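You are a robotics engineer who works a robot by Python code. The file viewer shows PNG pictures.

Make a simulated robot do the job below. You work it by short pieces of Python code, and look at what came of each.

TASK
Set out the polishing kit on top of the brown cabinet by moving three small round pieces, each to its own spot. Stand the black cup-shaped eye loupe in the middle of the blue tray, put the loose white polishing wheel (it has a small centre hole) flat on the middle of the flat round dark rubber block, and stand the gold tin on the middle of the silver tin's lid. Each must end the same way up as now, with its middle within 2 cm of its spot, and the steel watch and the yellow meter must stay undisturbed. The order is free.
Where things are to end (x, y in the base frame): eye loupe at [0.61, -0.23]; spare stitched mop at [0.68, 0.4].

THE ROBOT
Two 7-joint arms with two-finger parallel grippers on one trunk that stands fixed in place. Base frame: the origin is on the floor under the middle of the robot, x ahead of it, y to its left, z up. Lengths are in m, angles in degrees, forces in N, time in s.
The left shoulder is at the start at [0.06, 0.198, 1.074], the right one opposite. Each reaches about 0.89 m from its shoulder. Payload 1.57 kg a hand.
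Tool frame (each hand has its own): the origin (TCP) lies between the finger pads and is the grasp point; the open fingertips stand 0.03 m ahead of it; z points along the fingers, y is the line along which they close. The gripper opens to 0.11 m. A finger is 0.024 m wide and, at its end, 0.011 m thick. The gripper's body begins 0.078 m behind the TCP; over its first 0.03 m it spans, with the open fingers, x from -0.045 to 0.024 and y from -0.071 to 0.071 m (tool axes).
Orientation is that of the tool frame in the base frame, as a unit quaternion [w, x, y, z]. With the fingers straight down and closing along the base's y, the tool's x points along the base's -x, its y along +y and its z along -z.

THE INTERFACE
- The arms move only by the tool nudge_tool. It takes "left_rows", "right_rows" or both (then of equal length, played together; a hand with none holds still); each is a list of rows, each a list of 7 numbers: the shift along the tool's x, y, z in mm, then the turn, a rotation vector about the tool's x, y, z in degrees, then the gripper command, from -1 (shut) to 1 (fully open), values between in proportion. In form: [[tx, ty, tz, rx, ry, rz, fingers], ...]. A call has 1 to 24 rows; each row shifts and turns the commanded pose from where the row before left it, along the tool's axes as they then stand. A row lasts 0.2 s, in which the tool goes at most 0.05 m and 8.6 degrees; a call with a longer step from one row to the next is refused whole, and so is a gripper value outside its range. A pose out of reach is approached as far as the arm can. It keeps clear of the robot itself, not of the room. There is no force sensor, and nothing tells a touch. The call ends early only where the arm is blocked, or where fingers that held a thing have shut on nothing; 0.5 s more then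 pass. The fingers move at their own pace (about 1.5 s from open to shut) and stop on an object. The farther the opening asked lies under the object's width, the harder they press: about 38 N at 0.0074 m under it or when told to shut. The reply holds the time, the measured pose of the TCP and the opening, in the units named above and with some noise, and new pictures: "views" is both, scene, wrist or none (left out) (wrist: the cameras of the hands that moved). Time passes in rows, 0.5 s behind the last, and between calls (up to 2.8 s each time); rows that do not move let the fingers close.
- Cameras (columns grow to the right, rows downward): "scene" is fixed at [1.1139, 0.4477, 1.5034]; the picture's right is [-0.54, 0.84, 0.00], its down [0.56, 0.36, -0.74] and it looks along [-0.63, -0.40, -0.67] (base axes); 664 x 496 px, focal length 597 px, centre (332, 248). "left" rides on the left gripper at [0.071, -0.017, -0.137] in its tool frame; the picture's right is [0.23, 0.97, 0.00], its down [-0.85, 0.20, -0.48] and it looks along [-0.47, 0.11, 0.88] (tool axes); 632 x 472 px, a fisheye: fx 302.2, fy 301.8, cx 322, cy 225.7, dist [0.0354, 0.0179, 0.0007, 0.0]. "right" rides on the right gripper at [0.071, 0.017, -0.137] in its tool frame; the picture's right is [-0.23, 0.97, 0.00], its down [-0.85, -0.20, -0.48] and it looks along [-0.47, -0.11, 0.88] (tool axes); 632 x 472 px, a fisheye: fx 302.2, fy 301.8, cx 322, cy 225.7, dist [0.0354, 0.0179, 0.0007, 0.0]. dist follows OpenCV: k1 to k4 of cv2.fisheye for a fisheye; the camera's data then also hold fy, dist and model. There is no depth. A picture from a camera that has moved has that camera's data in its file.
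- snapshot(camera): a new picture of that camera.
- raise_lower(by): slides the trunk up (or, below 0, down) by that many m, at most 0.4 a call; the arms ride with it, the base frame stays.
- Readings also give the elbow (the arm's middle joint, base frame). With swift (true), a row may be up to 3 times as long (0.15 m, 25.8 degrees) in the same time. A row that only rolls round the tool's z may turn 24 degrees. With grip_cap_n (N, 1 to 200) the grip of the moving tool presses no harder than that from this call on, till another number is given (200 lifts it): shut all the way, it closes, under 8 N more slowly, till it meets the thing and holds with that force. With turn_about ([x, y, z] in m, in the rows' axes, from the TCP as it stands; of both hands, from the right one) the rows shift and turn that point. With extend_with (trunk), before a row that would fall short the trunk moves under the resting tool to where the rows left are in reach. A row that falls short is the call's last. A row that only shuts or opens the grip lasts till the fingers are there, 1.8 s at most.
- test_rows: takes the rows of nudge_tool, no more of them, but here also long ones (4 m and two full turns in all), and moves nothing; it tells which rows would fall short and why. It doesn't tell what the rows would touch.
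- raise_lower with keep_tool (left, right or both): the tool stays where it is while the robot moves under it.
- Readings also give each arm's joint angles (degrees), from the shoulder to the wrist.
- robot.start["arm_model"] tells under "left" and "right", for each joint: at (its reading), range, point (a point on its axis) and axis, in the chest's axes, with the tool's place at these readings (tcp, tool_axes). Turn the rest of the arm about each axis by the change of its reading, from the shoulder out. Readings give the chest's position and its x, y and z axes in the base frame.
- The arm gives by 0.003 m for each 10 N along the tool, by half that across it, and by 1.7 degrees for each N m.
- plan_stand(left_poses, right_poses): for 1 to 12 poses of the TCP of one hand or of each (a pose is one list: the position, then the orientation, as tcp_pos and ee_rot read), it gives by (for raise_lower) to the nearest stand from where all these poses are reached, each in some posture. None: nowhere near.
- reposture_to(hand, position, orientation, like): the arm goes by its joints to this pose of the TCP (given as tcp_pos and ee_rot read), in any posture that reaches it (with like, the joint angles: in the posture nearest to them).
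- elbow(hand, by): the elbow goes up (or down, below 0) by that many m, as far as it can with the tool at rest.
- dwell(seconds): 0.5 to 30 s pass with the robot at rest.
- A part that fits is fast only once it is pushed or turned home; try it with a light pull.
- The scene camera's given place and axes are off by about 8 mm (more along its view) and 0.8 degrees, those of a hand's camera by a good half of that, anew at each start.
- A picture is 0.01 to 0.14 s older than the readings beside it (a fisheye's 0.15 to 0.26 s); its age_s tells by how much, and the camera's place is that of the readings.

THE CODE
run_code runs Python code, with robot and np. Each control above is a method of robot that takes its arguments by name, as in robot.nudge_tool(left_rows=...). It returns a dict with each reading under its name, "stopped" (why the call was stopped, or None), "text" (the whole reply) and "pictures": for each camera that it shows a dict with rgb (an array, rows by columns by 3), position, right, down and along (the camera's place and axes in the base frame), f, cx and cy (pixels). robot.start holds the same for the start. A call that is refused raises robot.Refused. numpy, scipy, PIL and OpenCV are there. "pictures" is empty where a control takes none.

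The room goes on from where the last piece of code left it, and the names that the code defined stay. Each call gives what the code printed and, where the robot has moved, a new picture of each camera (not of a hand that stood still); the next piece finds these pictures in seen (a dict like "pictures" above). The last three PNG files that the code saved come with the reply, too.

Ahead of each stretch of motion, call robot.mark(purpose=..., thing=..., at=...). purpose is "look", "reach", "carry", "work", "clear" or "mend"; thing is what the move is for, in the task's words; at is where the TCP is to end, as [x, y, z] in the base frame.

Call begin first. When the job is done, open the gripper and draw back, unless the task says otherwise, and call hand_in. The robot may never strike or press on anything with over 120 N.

Request:
begin()

```text
The code runs in /workdir/runs/start0.
t: 0.0
left_tcp_pos: [0.4276, 0.3272, 1.0946]
left_ee_rot: [-0.001, 0.0, 1.0, 0.0]
left_finger_gap: 0.1101
left_joint angles: [6.4, -1.0, 1.8, 99.8, -20.3, 80.2, -1.3]
left_elbow: [0.0895, 0.3055, 1.3612]
right_tcp_pos: [0.4582, -0.0561, 1.0614]
right_ee_rot: [-0.001, 0.0, 1.0, 0.0]
right_finger_gap: 0.1097
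right_joint angles: [-29.8, 18.6, -2.0, 97.0, -17.7, 74.7, 34.0]
right_elbow: [0.1754, -0.2344, 1.3583]
trunk travel left (down, up): [-0.522, 0.068]
chest position: [0.0005, 0.0009, 1.0737]
chest axes: [[1.0, -0.0002, -0.0013], [0.0002, 1.0, -0.0006], [0.0013, 0.0006, 1.0]]
at 0 s; pictures: scene, right, left
```

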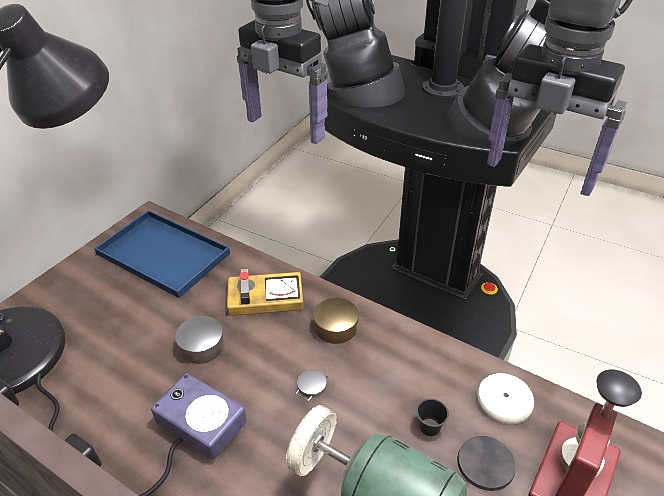

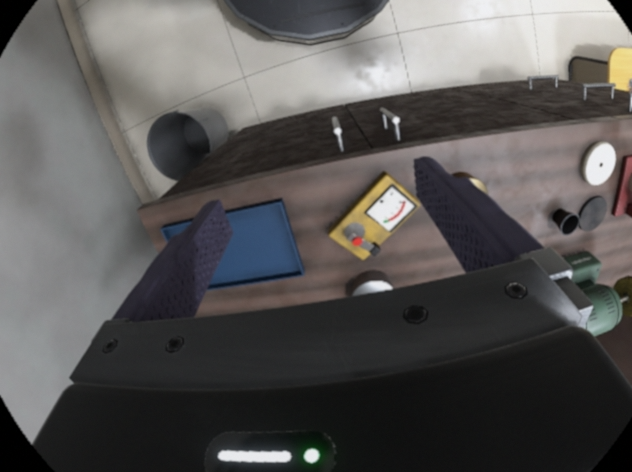

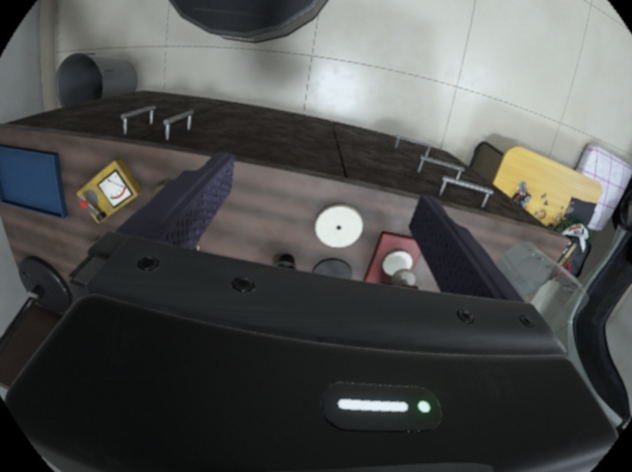

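```python
from PIL import Image
import cv2
S=robot.start
print(S.keys())
for k,p in S['pictures'].items():
    print(k,{a:(b if a!='rgb' else b.shape) for a,b in p.items()})
print(S['arm_model'])
print(S['text'])
def crop(p,box,name,s=4):
    im=Image.fromarray(p['rgb']).crop(box)
    im=im.resize((im.width*s,im.height*s),Image.BICUBIC); im.save(name)
P0=S['pictures']
crop(P0['scene'],(380,340,664,496),'a.png',5)
crop(P0['scene'],(80,190,380,420),'b.png',4)
```

```text
dict_keys(['stopped', 'text', 't', 'left_tcp_pos', 'left_ee_rot', 'left_finger_gap', 'left_joint angles', 'left_elbow', 'right_tcp_pos', 'right_ee_rot', 'right_finger_gap', 'right_joint angles', 'right_elbow', 'trunk travel left (down, up)', 'chest position', 'chest axes', 'pictures', 'arm_model'])
scene {'position': array([1.1139, 0.4477, 1.5034]), 'right': array([-0.5395,  0.842 ,  0.    ]), 'down': array([ 0.5623,  0.3603, -0.7443]), 'along': array([-0.6267, -0.4015, -0.6679]), 'f': 596.6, 'cx': 332.0, 'cy': 248.0, 'age_s': 0.037, 'rgb': (496, 664, 3)}
right {'position': array([ 0.3874, -0.0396,  1.1974]), 'right': array([ 0.2272,  0.9739, -0.0031]), 'down': array([ 0.8559, -0.1981,  0.4778]), 'along': array([ 0.4648, -0.1112, -0.8784]), 'f': 302.2, 'cx': 322.0, 'cy': 225.7, 'fy': 301.8, 'dist': array([0.0354, 0.0179, 0.0007, 0.    ]), 'model': 'fisheye', 'age_s': 0.204, 'rgb': (472, 632, 3)}
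left {'position': array([0.3571, 0.3119, 1.2319]), 'right': array([-0.2274,  0.9738, -0.0011]), 'down': array([0.8565, 0.2006, 0.4757]), 'along': array([ 0.4634,  0.1072, -0.8796]), 'f': 302.2, 'cx': 322.0, 'cy': 225.7, 'fy': 301.8, 'dist': array([0.0354, 0.0179, 0.0007, 0.    ]), 'model': 'fisheye', 'age_s': 0.248, 'rgb': (472, 632, 3)}
{'left': {'at': [6.43, -1.03, 1.82, 99.78, -20.26, 80.18, -1.32], 'range': [[-129.0, 129.0], [-84.0, 118.0], [-147.0, 147.0], [2.0, 147.0], [-164.0, 164.0], [-81.0, 81.0], [-172.0, 172.0]], 'point': [[0.0588, 0.1429, -0.1502], [0.0586, 0.1978, 0.0004], [0.0568, 0.2292, 0.0873], [0.0887, 0.3056, 0.2896], [0.1997, 0.3206, 0.3049], [0.4242, 0.3258, 0.2664], [0.4243, 0.3258, 0.1964]], 'axis': [[-0.0012, 0.3424, 0.9396], [-0.1115, 0.9337, -0.3403], [0.0191, -0.3404, -0.9401], [-0.0799, 0.9367, -0.3408], [-0.9854, -0.0226, 0.1689], [-0.0228, 0.9997, 0.0005], [-0.0017, -0.0005, 1.0]], 'slides': [False, False, False, False, False, False, False], 'tcp': [0.4246, 0.3259, 0.0234], 'tool_axes': [[-1.0, 0.0002, -0.0017], [0.0002, 1.0, 0.0005], [0.0017, 0.0005, -1.0]]}, 'right': {'at': [-29.78, 18.63, -2.04, 97.0, -17.65, 74.72, 34.02], 'range': [[-129.0, 129.0], [-84.0, 118.0], [-147.0, 147.0], [2.0, 147.0], [-164.0, 164.0], [-81.0, 81.0], [-172.0, 172.0]], 'point': [[0.0588, -0.144, -0.1503], [0.0586, -0.199, 0.0002], [0.0841, -0.2154, 0.0875], [0.1739, -0.2346, 0.2859], [0.2733, -0.1807, 0.291], [0.4555, -0.0577, 0.2313], [0.4556, -0.0577, 0.1613]], 'axis': [[0.0012, 0.3435, -0.9392], [-0.497, 0.8152, 0.2975], [0.276, -0.1765, 0.9448], [-0.4673, 0.8343, 0.2924], [0.8, 0.5399, -0.2619], [-0.5594, 0.8289, -0.0003], [0.0016, 0.0007, -1.0]], 'slides': [False, False, False, False, False, False, False], 'tcp': [0.4559, -0.0576, -0.0117], 'tool_axes': [[-1.0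, 0.0001, -0.0016], [0.0001, 1.0, 0.0007], [0.0016, 0.0007, -1.0]]}}
t: 0.0
left_tcp_pos: [0.4276, 0.3272, 1.0946]
left_ee_rot: [-0.001, 0.0, 1.0, 0.0]
left_finger_gap: 0.1101
left_joint angles: [6.4, -1.0, 1.8, 99.8, -20.3, 80.2, -1.3]
left_elbow: [0.0895, 0.3055, 1.3612]
right_tcp_pos: [0.4582, -0.0561, 1.0614]
right_ee_rot: [-0.001, 0.0, 1.0, 0.0]
right_finger_gap: 0.1097
right_joint angles: [-29.8, 18.6, -2.0, 97.0, -17.7, 74.7, 34.0]
right_elbow: [0.1754, -0.2344, 1.3583]
trunk travel left (down, up): [-0.522, 0.068]
chest position: [0.0005, 0.0009, 1.0737]
chest axes: [[1.0, -0.0002, -0.0013], [0.0002, 1.0, -0.0006], [0.0013, 0.0006, 1.0]]
at 0 s; pictures: a.png, b.png
```

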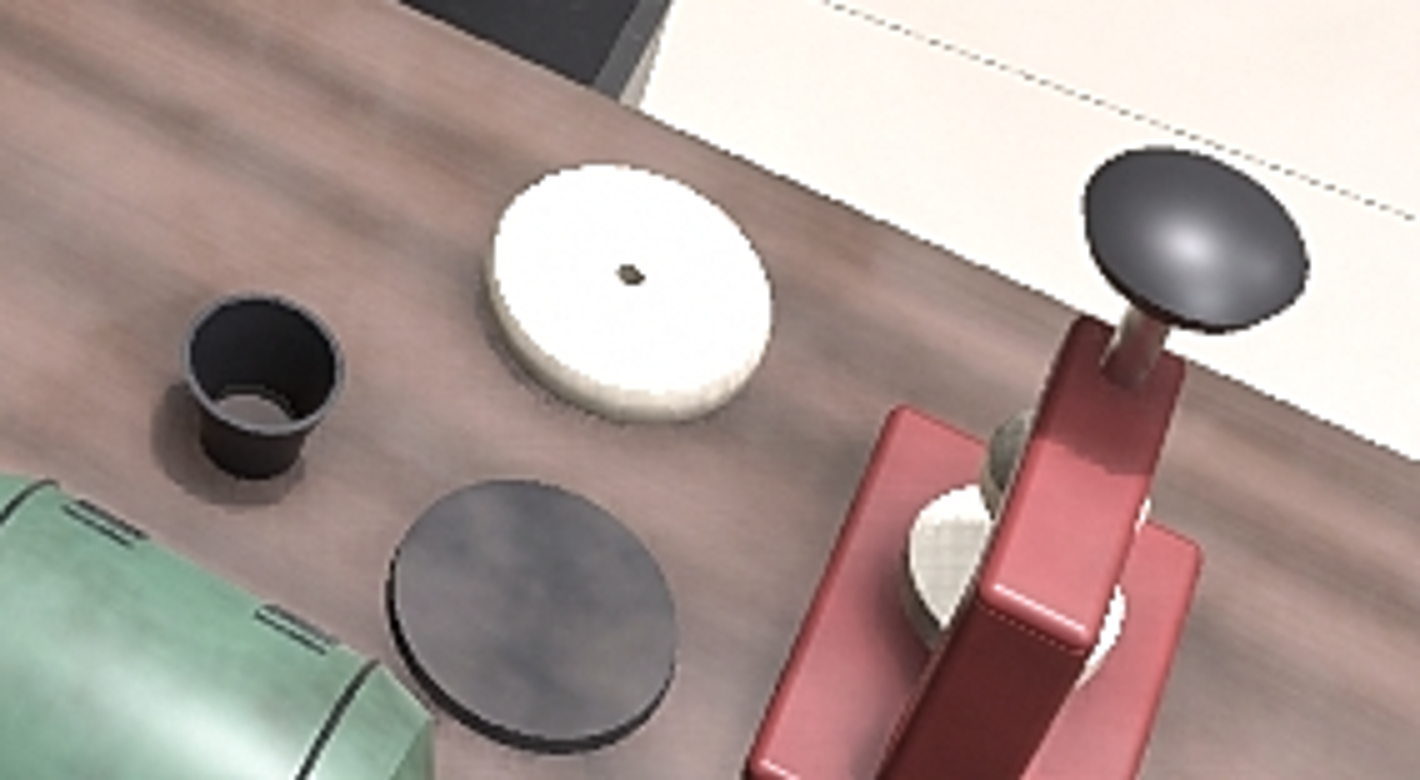

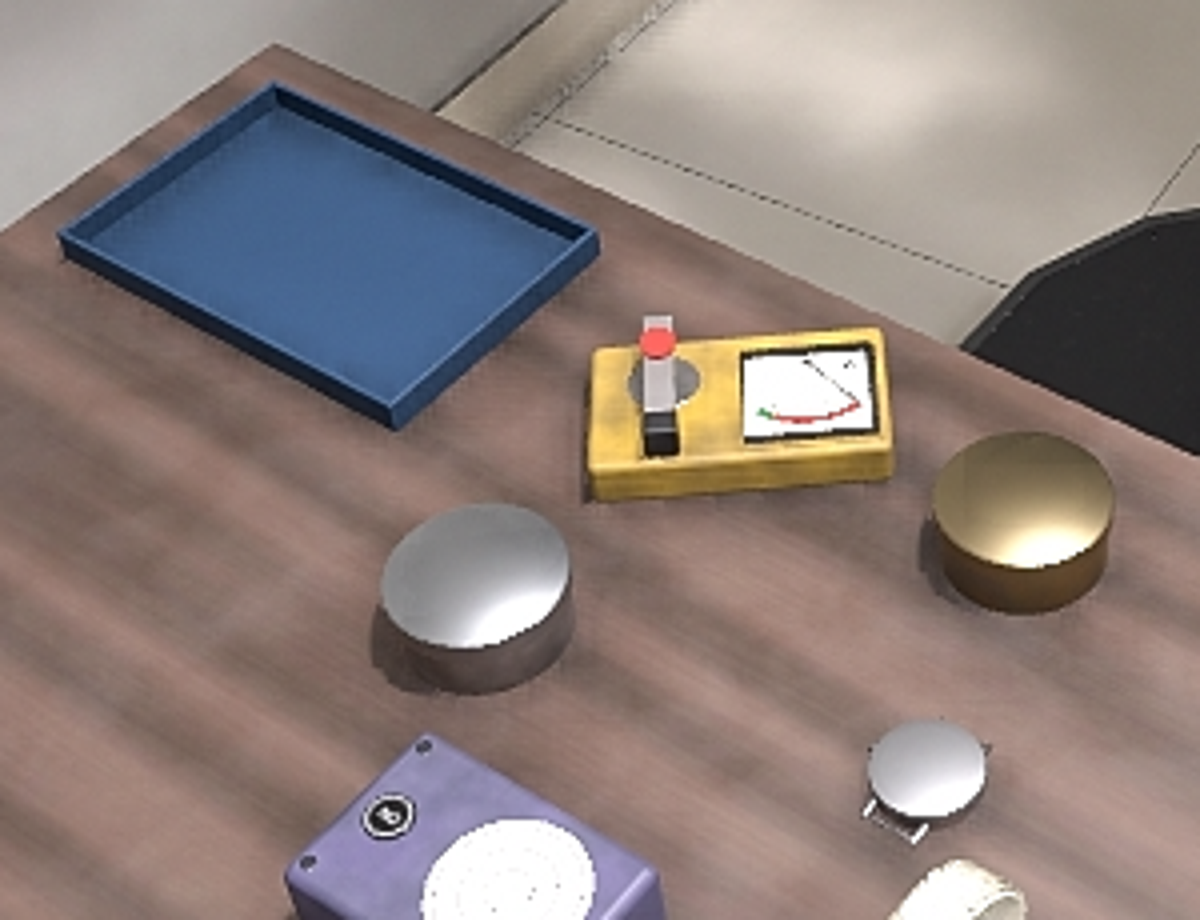

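```python
crop(P0['left'],(250,180,450,310),'a.png',6)
crop(P0['right'],(500,120,632,350),'b.png',5)
crop(P0['right'],(130,150,500,320),'c.png',4)
```

```text
at 0 s; pictures: a.png, b.png, c.png
```

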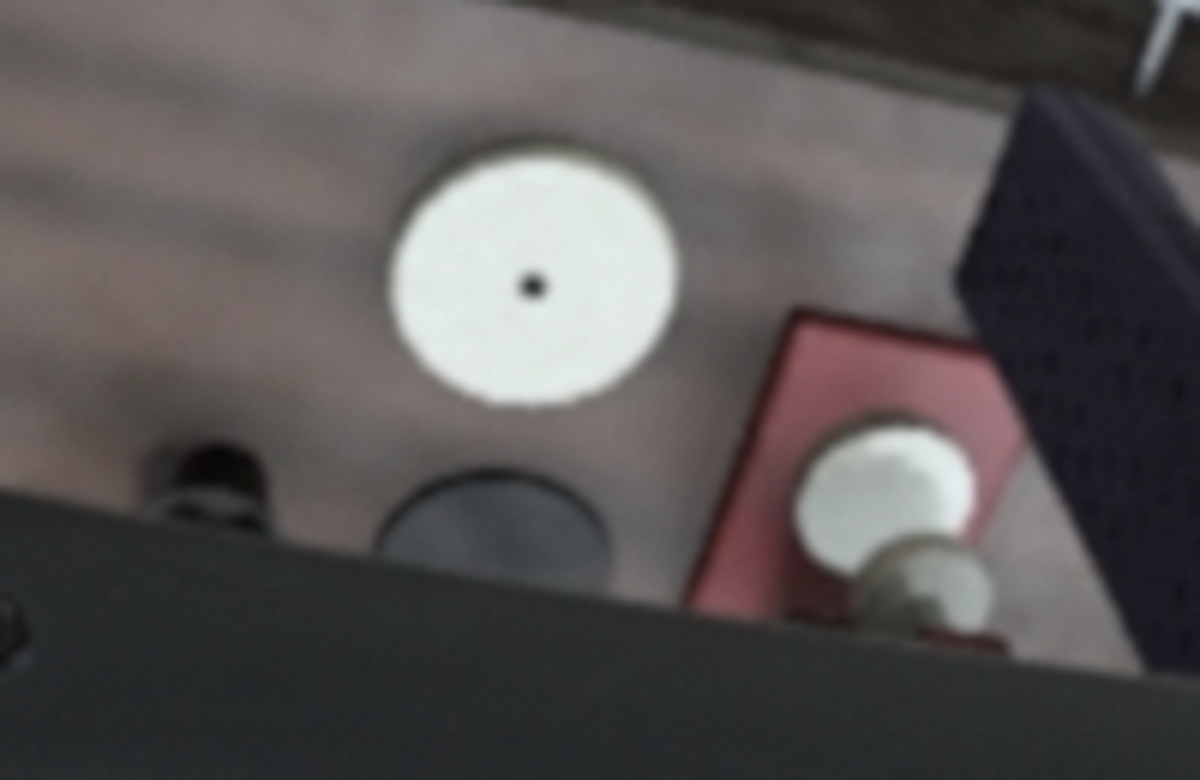

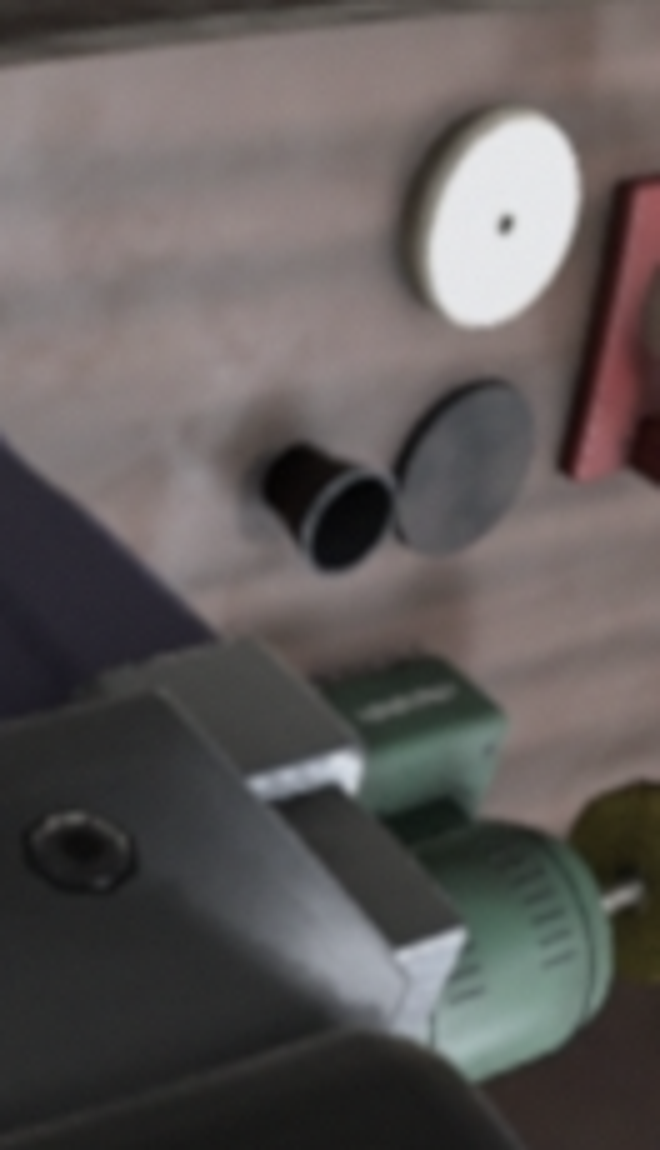

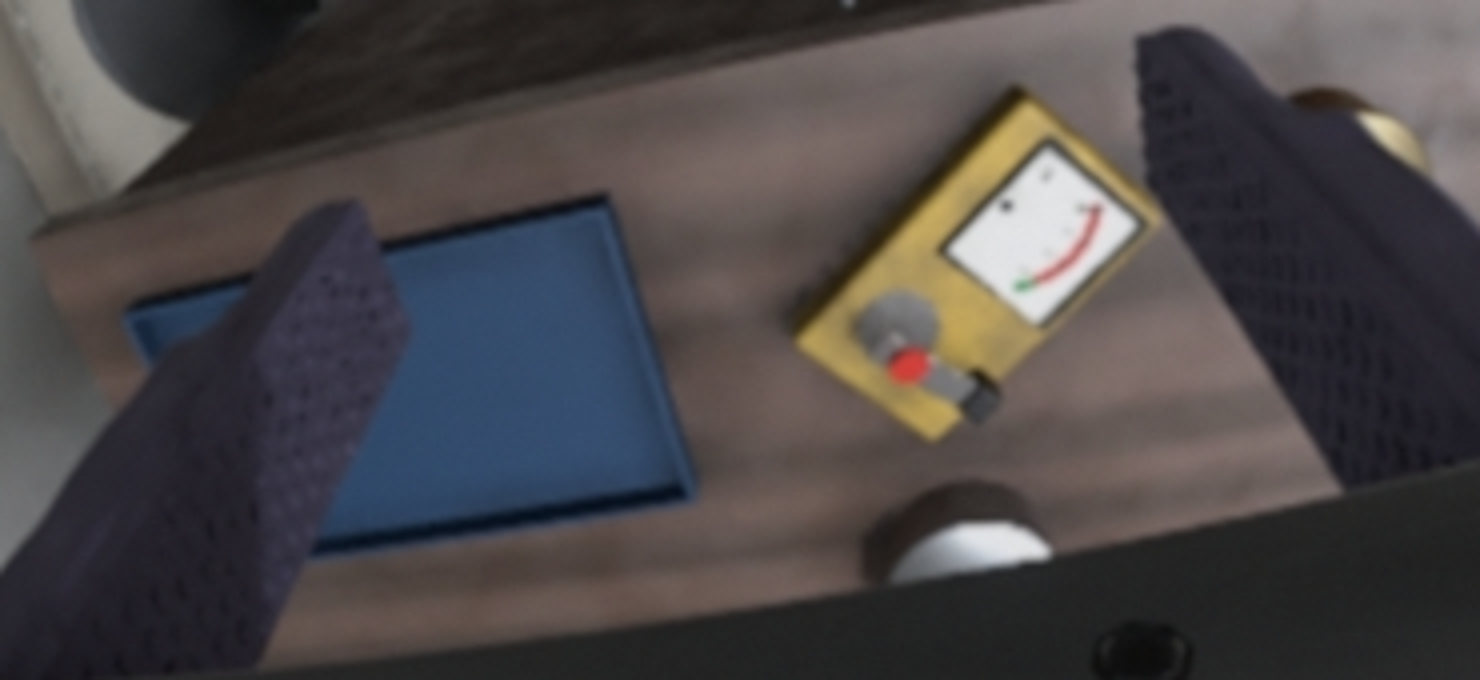

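```python
from scipy.spatial.transform import Rotation as R
from scipy.optimize import least_squares
def camR(p): return np.array([p['right'],p['down'],p['along']]).T
def ray(p,u,v):
    if p.get('model')=='fisheye':
        x=(u-p['cx'])/p['f']; y=(v-p['cy'])/p['fy']; td=np.hypot(x,y); k=p['dist']; t=td
        for _ in range(20):
            t-= (t*(1+k[0]*t**2+k[1]*t**4+k[2]*t**6+k[3]*t**8)-td)/(1+3*k[0]*t**2+5*k[1]*t**4+7*k[2]*t**6+9*k[3]*t**8)
        d=np.array([np.sin(t)*x/max(td,1e-9),np.sin(t)*y/max(td,1e-9),np.cos(t)])
    else:
        d=np.array([(u-p['cx'])/p['f'],(v-p['cy'])/p['f'],1.])
    d=camR(p)@d
    return np.array(p['position']),d/np.linalg.norm(d)
def proj(p,X):
    X=np.atleast_2d(X); c=(X-p['position'])@camR(p)
    if p.get('model')=='fisheye':
        r=np.hypot(c[:,0],c[:,1]); t=np.arctan2(r,c[:,2]); k=p['dist']
        td=t*(1+k[0]*t**2+k[1]*t**4+k[2]*t**6+k[3]*t**8)
        return np.c_[p['cx']+p['f']*td*c[:,0]/r,p['cy']+p['fy']*td*c[:,1]/r]
    return np.c_[p['cx']+p['f']*c[:,0]/c[:,2],p['cy']+p['f']*c[:,1]/c[:,2]]
def onz(p,u,v,z):
    o,d=ray(p,u,v); return o+d*(z-o[2])/d[2]
def tri(obs):
    A=np.zeros((3,3));b=np.zeros(3)
    rs=[ray(*o) for o in obs]
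    for o,d in rs:
        M=np.eye(3)-np.outer(d,d);A+=M;b+=M@o
    X=np.linalg.solve(A,b)
    return X.round(4),[round(float(np.linalg.norm(np.cross(X-o,d))),4) for o,d in rs]
sc,L,Rr=P0['scene'],P0['left'],P0['right']
a=lambda u,v:(sc,380+u/5,340+v/5)
b=lambda u,v:(sc,80+u/4,190+v/4)
la=lambda u,v:(L,250+u/6,180+v/6)
rb=lambda u,v:(Rr,500+u/5,120+v/5)
rc=lambda u,v:(Rr,130+u/4,150+v/4)
print('hole',tri([a(630,274),la(532,286),rb(506,224)]))
print('hole LR',tri([la(532,286),rb(506,224)]))
print('loupe top',tri([a(263,364),rb(347,520)]))
print('block',tri([a(535,610),rb(470,472)]))
print('red',tri([b(657,342),rc(908,366)]))
print('tray c1',tri([b(597,230),rc(607,203)]))
print('tray c2',tri([b(393,409),rc(694,497)]))
print('tray c3',tri([b(275,83),rc(126,318)]))
print('cab corner',tri([b(277,43),rc(33,238)]))
crop(P0['left'],(0,110,200,310),'a.png',6)
```

```text
hole (array([0.5819, 0.3939, 0.8099]), [0.0048, 0.0057, 0.0071])
hole LR (array([0.574 , 0.388 , 0.8229]), [0.0035, 0.0035])
loupe top (array([0.6768, 0.326 , 0.828 ]), [0.0029, 0.0029])
block (array([0.6884, 0.4105, 0.8049]), [0.004, 0.004])
red (array([ 0.6157, -0.0412,  0.8318]), [0.0022, 0.0022])
tray c1 (array([ 0.5459, -0.1366,  0.7936]), [0.0023, 0.0023])
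tray c2 (array([ 0.6786, -0.1365,  0.7972]), [0.0052, 0.0052])
tray c3 (array([ 0.544 , -0.3448,  0.7929]), [0.0083, 0.0083])
cab corner (array([ 0.5052, -0.3874,  0.7741]), [0.0076, 0.0076])
at 0 s; pictures: a.png
```

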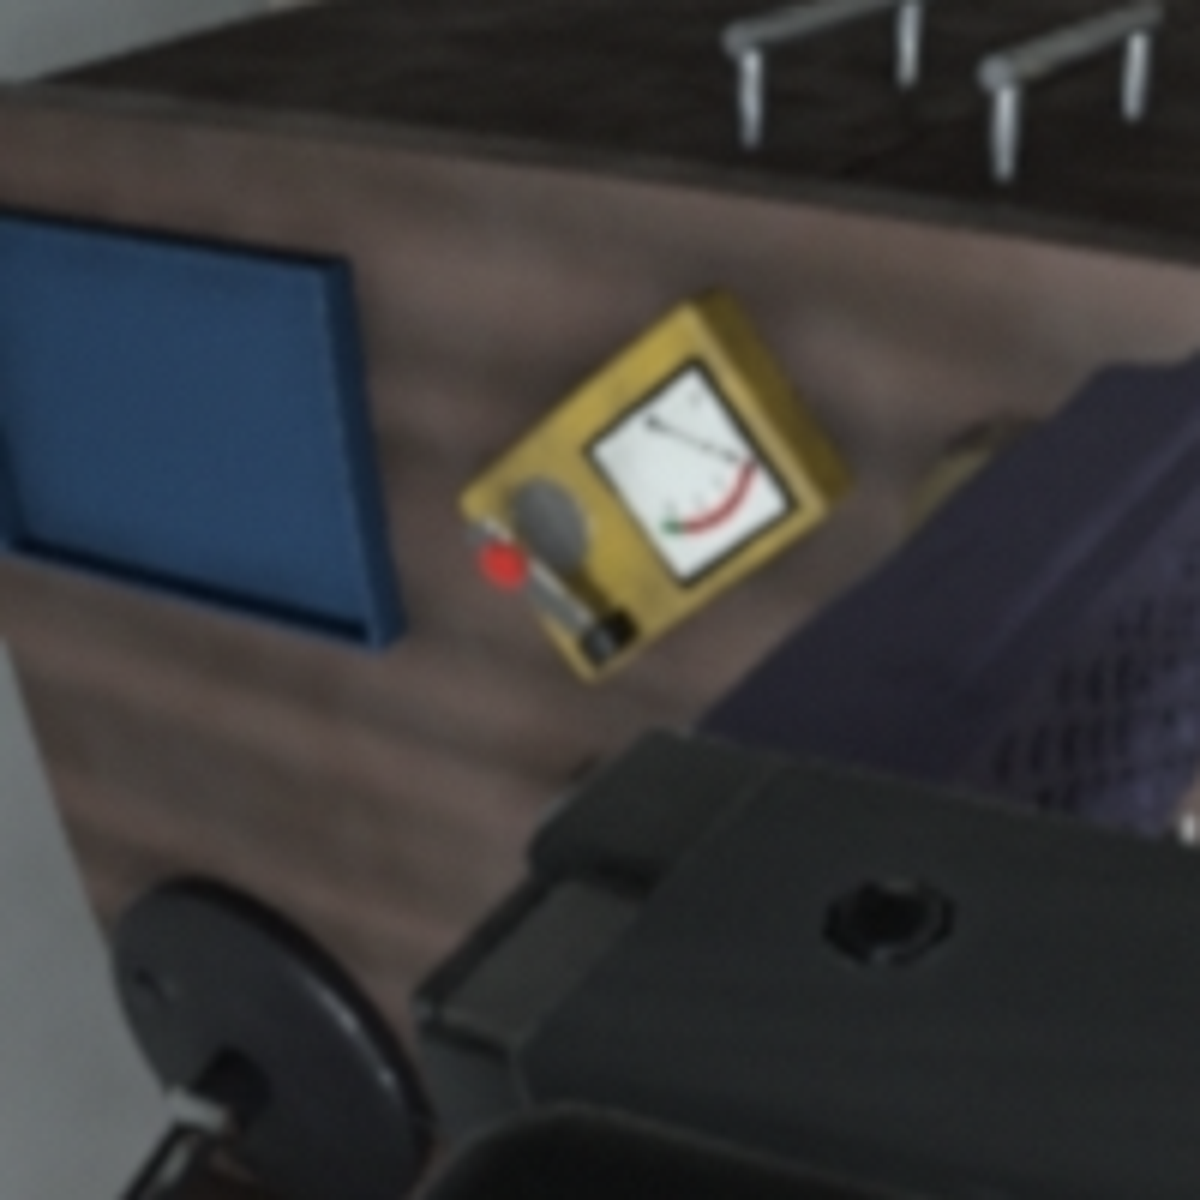

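```python
from PIL import ImageDraw
def Rq(q): return R.from_quat([q[1],q[2],q[3],q[0]])
def overlay(p,box,name,s,pts=(),curves=()):
    im=Image.fromarray(p['rgb']).crop(box)
    im=im.resize((im.width*s,im.height*s),Image.BICUBIC); d=ImageDraw.Draw(im)
    for X in pts:
        u,v=(proj(p,X)[0]-box[:2])*s
        d.ellipse([u-3,v-3,u+3,v+3],outline=(255,0,0))
    for C in curves:
        q=(proj(p,C)-box[:2])*s
        d.line([tuple(x) for x in q],fill=(0,255,0),width=1)
    im.save(name)
def tips(S,h):
    T=np.array(S[h+'_tcp_pos']);Rm=Rq(S[h+'_ee_rot']);g=S[h+'_finger_gap']/2
    return [T+Rm.apply([x,sy*y,0.03]) for x in(-.012,.012) for y in (g,g+.011) for sy in(-1,1)]
overlay(sc,(220,50,350,160),'a.png',9,tips(S,'right'))
overlay(sc,(475,90,635,210),'b.png',8,tips(S,'left'))
overlay(Rr,(150,130,500,300),'c.png',4,tips(S,'right'))
```

```text
at 0 s; pictures: a.png, b.png, c.png
```

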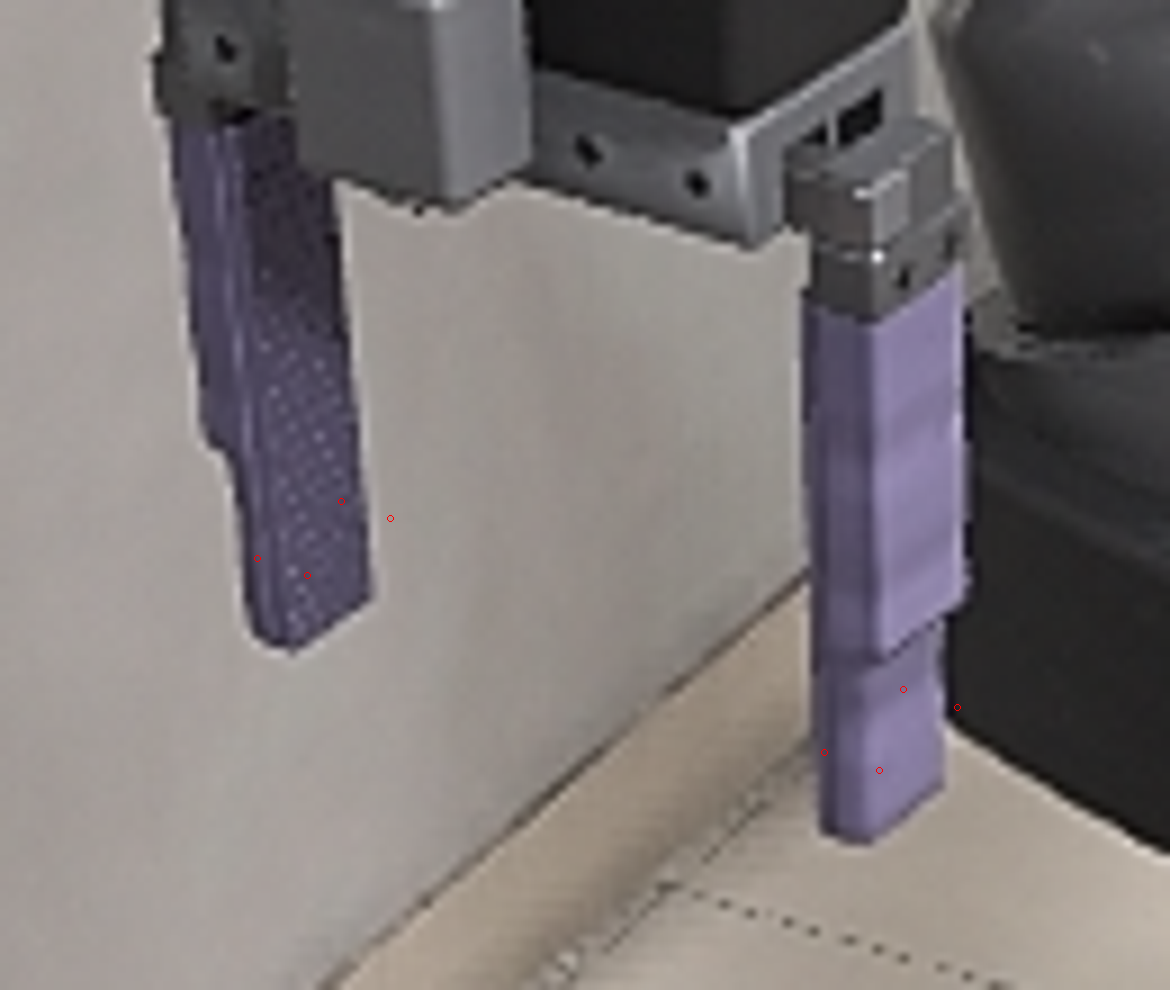

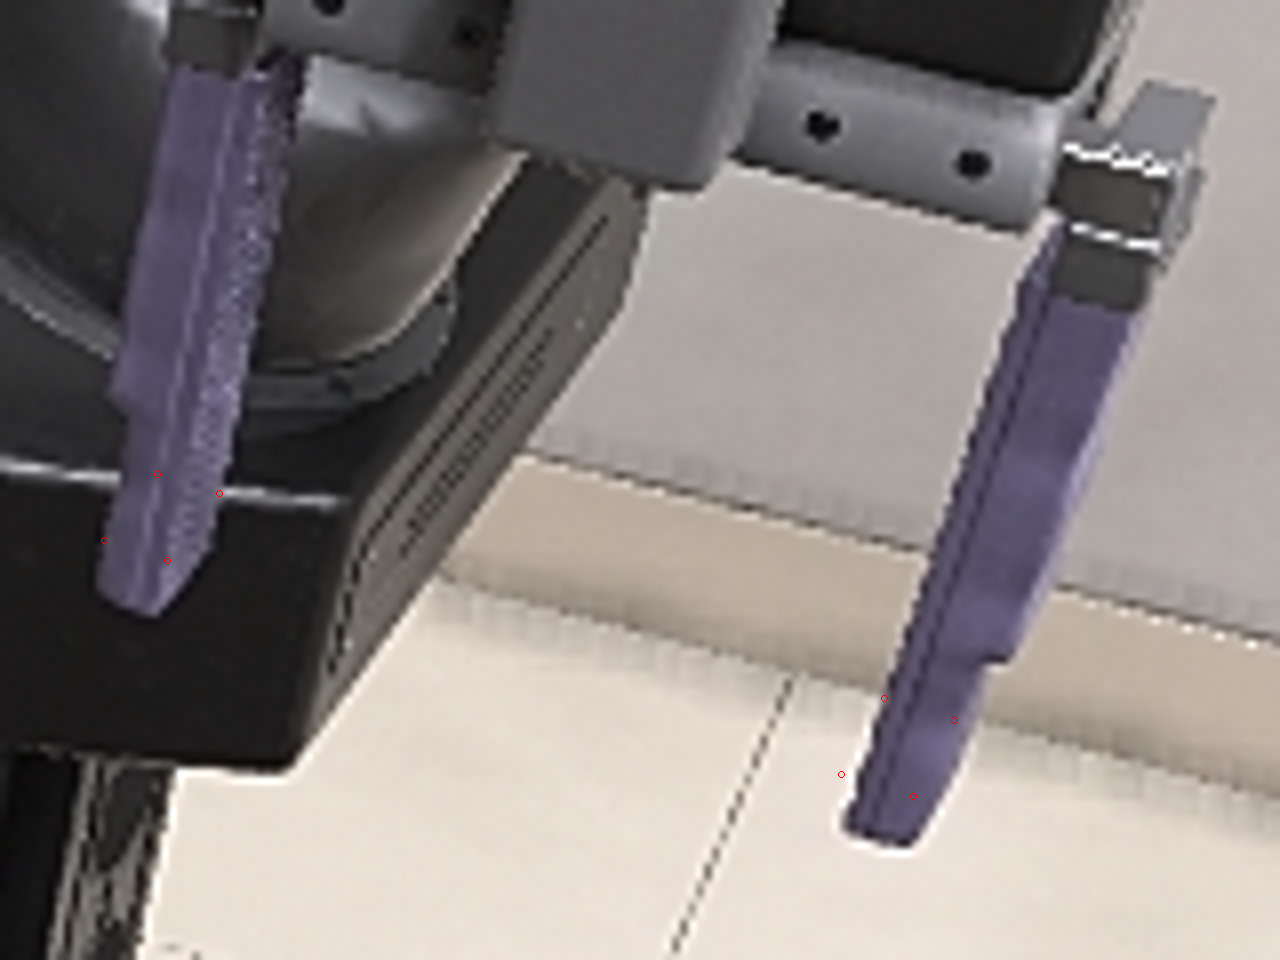

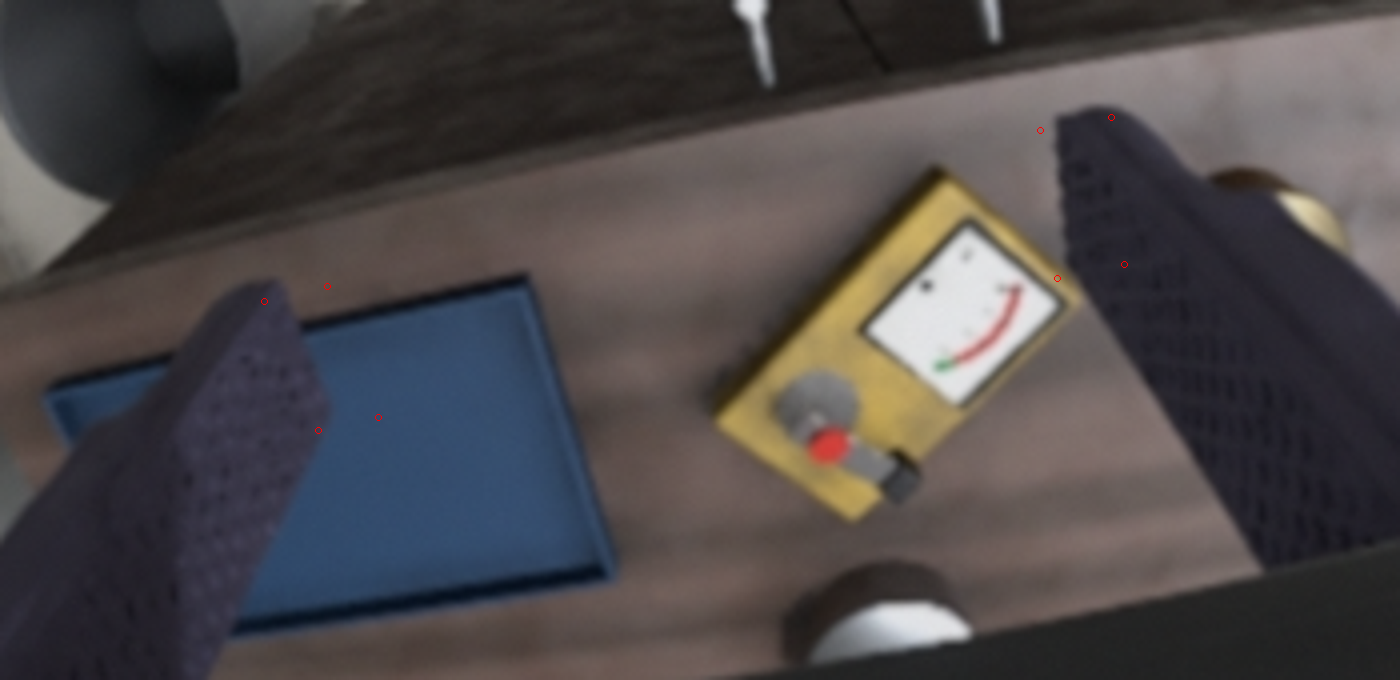

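```python
overlay(L,(150,130,500,300),'a.png',4,tips(S,'left'))
crop(sc,(215,255,315,325),'b.png',12)
crop(Rr,(320,160,430,270),'c.png',10)
```

```text
at 0 s; pictures: a.png, b.png, c.png
```

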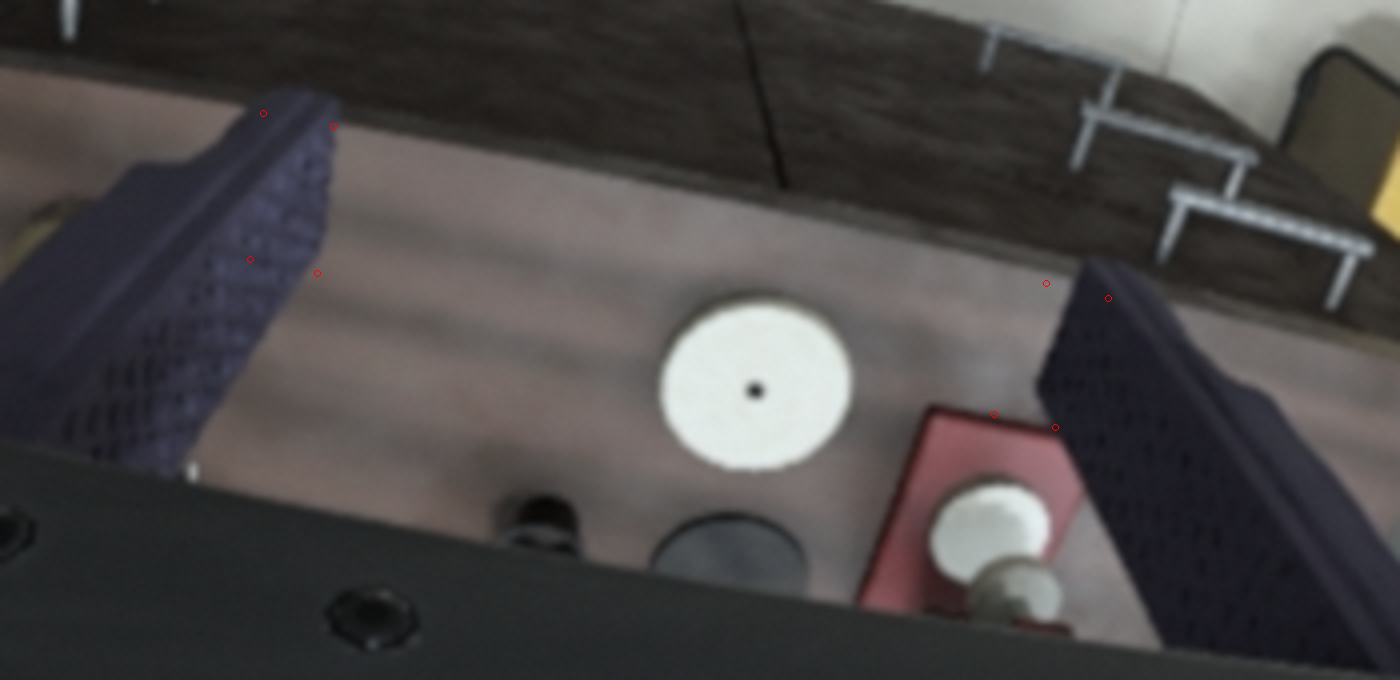

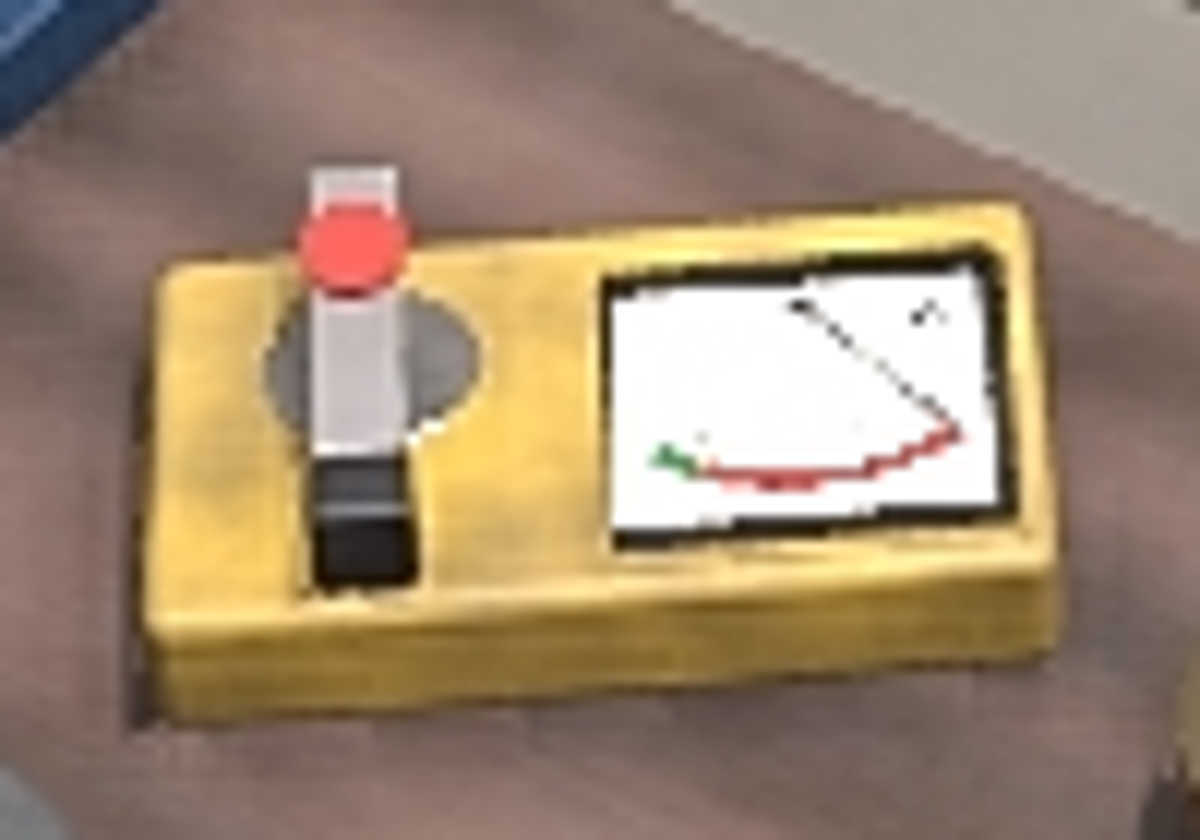

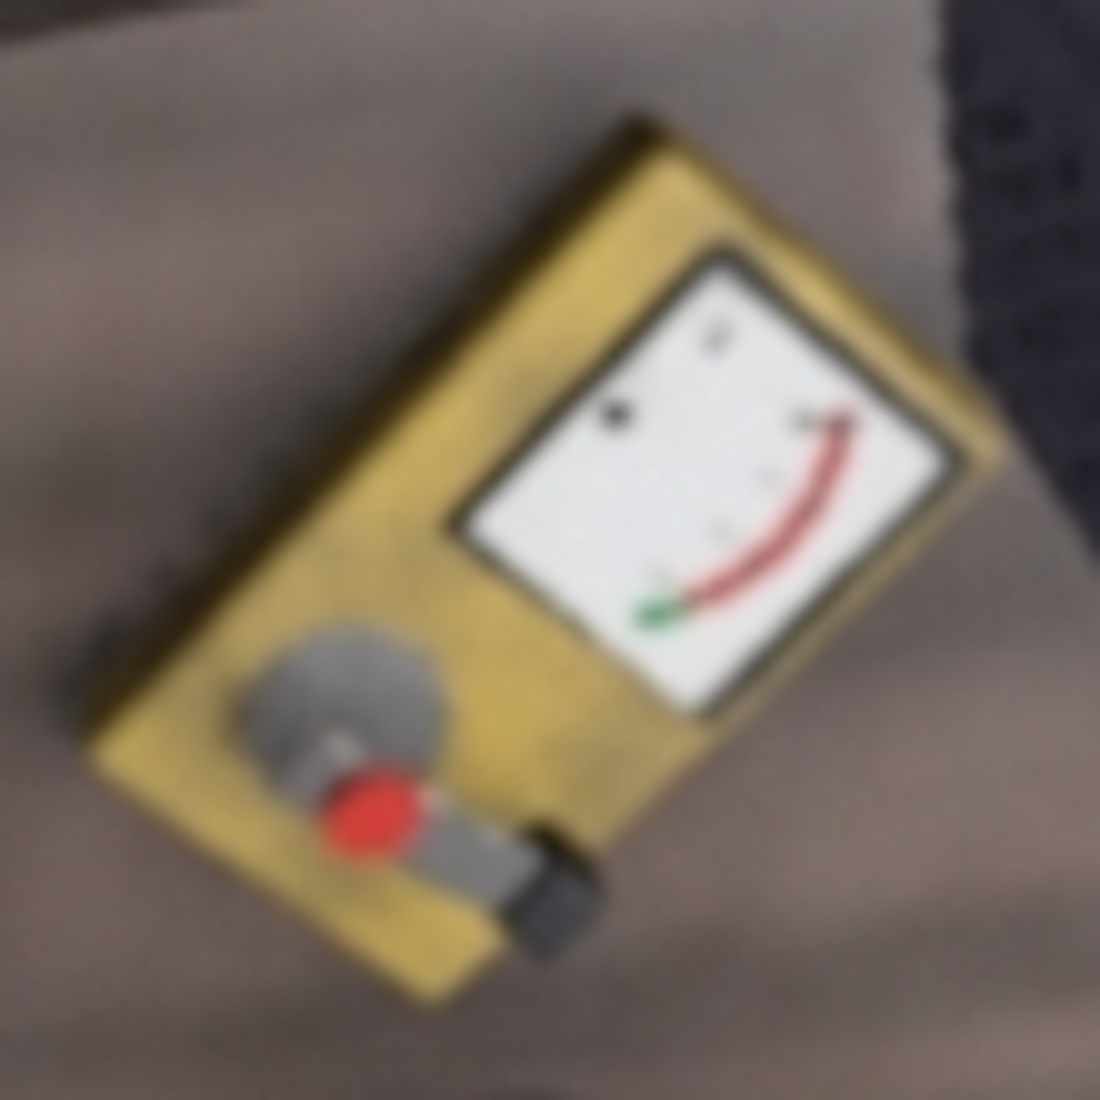

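```python
for k in P0: P0[k]['name']=k
def C(p,x0,y0,s): return lambda u,v:(p,x0+u/s,y0+v/s)
lb=C(L,0,110,6); lc=C(L,150,130,4); rd=C(Rr,150,130,4); sm=C(sc,215,255,12); rm=C(Rr,320,160,10)
s1=C(sc,220,50,9); s2=C(sc,475,90,8)
PTS={'hole':[a(630,274),la(532,286),rb(506,224)],
'loupe':[a(263,364),rb(347,520)],
'block':[a(535,610),rb(470,472)],
'red':[sm(353,243),rm(374,816),lb(504,566)],
'pivot':[sm(800,304),rm(616,413),lb(652,423)],
'green':[sm(672,459),rm(657,613),lb(673,527)],
't1':[b(597,232),rc(607,203),lb(330,268)],
't2':[b(393,409),rc(694,497),lb(380,650)],
't3':[b(275,83),rc(126,318)],
'cab':[b(277,43),rc(33,238)],
'press':[a(900,410),la(797,318),rb(632,183)],
}
# finger corners: (state,hand,sx,sy,obs) inner corners
FING=[(S,'right',-1,-1,s1(293,653)),(S,'right',1,-1,s1(374,598)),(S,'right',-1,1,s1(822,830)),
(S,'left',-1,-1,s2(154,617)),(S,'left',1,-1,s2(210,550)),(S,'left',-1,1,s2(841,830)),
(S,'right',1,-1,rd(279,280)),(S,'right',-1,-1,rd(334,410)),(S,'right',1,1,rd(1056,117)),(S,'right',-1,1,rd(1068,266)),
(S,'left',1,-1,lc(341,98)),(S,'left',-1,-1,lc(326,246)),(S,'left',1,1,lc(1087,257)),(S,'left',-1,1,lc(1035,388))]
CN=['scene','left','right']
def corr(p,d):
    q=dict(p);M=camR(p);q['position']=np.array(p['position'])+M@d[:3]
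    M2=M@R.from_rotvec(np.radians(d[3:6])).as_matrix()
    q['right'],q['down'],q['along']=M2.T;return q
EXTRA=[]
def BA(verbose=True):
    global CAL,XP,FG
    names=list(PTS)
    x0=np.r_[np.zeros(21),np.concatenate([tri(PTS[n])[0] for n in names])]
    def res(x,show=False):
        D={n:x[6*i:6*i+6] for i,n in enumerate(CN)};r=[]
        r+=list(D['scene']/[.006,.006,.01,.6,.6,.6])
        for h in CN[1:]: r+=list(D[h]/[.0035,.0035,.006,.35,.35,.35])
        fg=x[18:21]; r+=list(fg/[.001,.002,.001])
        X={n:x[21+3*i:24+3*i] for i,n in enumerate(names)}
        for n in names:
            for p,u,v in PTS[n]:
                e=proj(corr(p,D[p['name']]),X[n])[0]-[u,v]; r+=list(e/.5)
                if show and np.abs(e).max()>.8: print(n,p['name'],e.round(1))
        for st,h,sx,sy,(p,u,v) in FING:
            Y=np.array(st[h+'_tcp_pos'])+Rq(st[h+'_ee_rot']).apply([sx*(.012+fg[0]),sy*(st[h+'_finger_gap']/2+fg[1]),.03+fg[2]])
            e=proj(corr(p,D[p['name']]),Y)[0]-[u,v]; r+=list(e/1.)
            if show and np.abs(e).max()>1: print('f',h,sx,sy,p['name'],e.round(1))
        r+=[(X['t1'][2]-X['t2'][2])/.0005,(X['t1'][2]-X['t3'][2])/.0005]
        for f in EXTRA: r+=list(f(X))
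        return np.array(r)
    o=least_squares(res,x0,x_scale='jac'); res(o.x,verbose)
    sd=np.sqrt(np.diag(np.linalg.inv(o.jac.T@o.jac)))
    CAL={n:o.x[6*i:6*i+6] for i,n in enumerate(CN)};FG=o.x[18:21]
    XP={n:o.x[21+3*i:24+3*i] for i,n in enumerate(names)}
    print('cost',o.cost,len(o.fun)-len(x0));
    for n in CN: print(n,CAL[n].round(4))
    print('fg',FG.round(4))
    for i,n in enumerate(names): print(n,XP[n].round(4),sd[21+3*i:24+3*i].round(4))
np.set_printoptions(suppress=True,precision=4)
BA()
def K(p,name=None): return corr(p,CAL[name or p['name']])
```

```text
cost 17.165506600336077 55
scene [ 0.0039 -0.0052  0.0018  0.4765 -0.2234  0.4058]
left [-0.0047  0.0039  0.005   0.0833  0.157   0.7595]
right [ 0.0029 -0.0003  0.0114 -0.2683 -0.0046 -0.4365]
fg [-0.0005  0.0011 -0.0002]
hole [0.5797 0.3867 0.8148] [0.0013 0.0009 0.0018]
loupe [0.6694 0.3174 0.8309] [0.0014 0.0011 0.0019]
block [0.6815 0.4014 0.8064] [0.0016 0.0011 0.0021]
red [ 0.6095 -0.041   0.8465] [0.0011 0.0008 0.0017]
pivot [0.5689 0.0008 0.8235] [0.001  0.0008 0.0016]
green [0.6008 0.0029 0.8219] [0.0011 0.0008 0.0017]
t1 [ 0.544 -0.131  0.813] [0.0011 0.001  0.0018]
t2 [ 0.6723 -0.133   0.813 ] [0.0013 0.0011 0.0018]
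t3 [ 0.5444 -0.3308  0.8133] [0.0014 0.0019 0.0019]
cab [ 0.508  -0.3689  0.7991] [0.0015 0.0025 0.0026]
press [0.577  0.4614 0.8076] [0.0014 0.0011 0.002 ]
at 0 s; pictures: none, as the robot has not moved
```

```python
ks,kl,kr=K(sc),K(L),K(Rr)
def circ(c,r,n=60):
    t=np.linspace(0,2*np.pi,n); return np.array(c)+np.c_[r*np.cos(t),r*np.sin(t),0*t]
def fitc(obs,z):
    Q=np.array([onz(K(p),u,v,z) for p,u,v in obs])[:,:2]
    o=least_squares(lambda x:np.hypot(*(Q-x[:2]).T)-x[2],np.r_[Q.mean(0),.03]);return o.x.round(4),np.abs(o.fun).max().round(4)
print('loupe top',fitc([a(183,355),a(255,291),a(345,372),a(272,437),a(205,308),a(322,420)],.831))
print('loupe bot',fitc([a(200,440),a(220,468),a(255,480),a(285,473),a(301,452)],.80))
print('wheel',fitc([a(492,255),a(605,164),a(772,310),a(720,208),a(530,190)],.813))
print('block',fitc([a(392,590),a(515,479),a(676,630),a(560,741),a(440,690),a(630,530)],.806))
for z in(.82,.825,.83,.835):
    print(z,'gold',fitc([b(933,503),b(1025,432),b(1114,500),b(1025,568),b(960,455),b(1090,546)],z),'silver',fitc([b(382,587),b(485,503),b(571,567),b(465,648),b(410,530),b(545,620)],z))
print('gold bot',fitc([b(943,570),b(975,602),b(1025,613),b(1075,599),b(1105,563)],.8))
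print('silver bot',fitc([b(410,672),b(440,690),b(480,694),b(530,678),b(570,635)],.8))
print('watch',onz(ks,80+927/4,190+768/4,.81))
for uv in[(160,265),(1020,203),(1055,560),(148,635)]: print('meter',onz(ks,215+uv[0]/12,255+uv[1]/12,.821))
for z in(.9,.92,.94,.96,.98,1.0): print('knob',onz(ks,619,387,z),'arm',onz(ks,589,463,z),'motor',onz(ks,420,455,z))
# top view rectified
def topview(p,z,name,x0=.45,x1=1.0,y0=-.45,y1=.65,s=1200):
    xs=np.arange(x0,x1,1/s);ys=np.arange(y0,y1,1/s);Y,X=np.meshgrid(ys,xs)
    q=proj(p,np.c_[X.ravel(),Y.ravel(),np.full(X.size,z)]).reshape(*X.shape,2).astype('f4')-.5
    im=Image.fromarray(cv2.remap(p['rgb'],q[...,0],q[...,1],cv2.INTER_CUBIC));d=ImageDraw.Draw(im)
    for x in np.arange(np.ceil(x0*10)/10,x1,.1):
        for y in np.arange(np.ceil(y0*10)/10,y1,.1):
            u,v=(y-y0)*s,(x-x0)*s;d.line([u-4,v,u+4,v],fill='lime');d.line([u,v-4,u,v+4],fill='lime');d.text((u+3,v+2),'%.1f,%.1f'%(x,y),fill='yellow')
    im.save(name)
topview(ks,.8,'a.png');topview(kr,.8,'b.png')
crop(sc,(250,330,664,496),'c.png',3)
```

```text
loupe top (array([0.6688, 0.3175, 0.0214]), np.float64(0.0005))
loupe bot (array([0.6704, 0.318 , 0.0138]), np.float64(0.0001))
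wheel (array([0.5789, 0.3874, 0.0372]), np.float64(0.0007))
block (array([0.6804, 0.4003, 0.0353]), np.float64(0.0003))
0.82 gold (array([0.5829, 0.1144, 0.0348]), np.float64(0.0007)) silver (array([ 0.7237, -0.0391,  0.0356]), np.float64(0.0009))
0.825 gold (array([0.5867, 0.1168, 0.0346]), np.float64(0.0007)) silver (array([ 0.7265, -0.0355,  0.0354]), np.float64(0.0009))
0.83 gold (array([0.5905, 0.1193, 0.0343]), np.float64(0.0007)) silver (array([ 0.7293, -0.032 ,  0.0351]), np.float64(0.0009))
0.835 gold (array([0.5943, 0.1217, 0.0341]), np.float64(0.0007)) silver (array([ 0.7321, -0.0284,  0.0348]), np.float64(0.0009))
gold bot (array([0.5893, 0.1177, 0.0328]), np.float64(0.0))
silver bot (array([ 0.7293, -0.034 ,  0.0334]), np.float64(0.0001))
watch [0.7008 0.1485 0.81  ]
meter [ 0.6078 -0.0796  0.821 ]
meter [0.535  0.0135 0.821 ]
meter [0.5882 0.0561 0.821 ]
meter [ 0.662  -0.0363  0.821 ]
knob [0.5613 0.5058 0.9   ] arm [0.6807 0.5014 0.9   ] motor [0.7702 0.3423 0.9   ]
knob [0.5794 0.5039 0.92  ] arm [0.6948 0.4997 0.92  ] motor [0.7813 0.3458 0.92  ]
knob [0.5974 0.502  0.94  ] arm [0.7089 0.4979 0.94  ] motor [0.7925 0.3493 0.94  ]
knob [0.6154 0.5001 0.96  ] arm [0.723  0.4962 0.96  ] motor [0.8036 0.3528 0.96  ]
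knob [0.6335 0.4982 0.98  ] arm [0.7371 0.4944 0.98  ] motor [0.8147 0.3563 0.98  ]
knob [0.6515 0.4963 1.    ] arm [0.7512 0.4927 1.    ] motor [0.8259 0.3598 1.    ]
at 0 s; pictures: a.png, b.png, c.png
```

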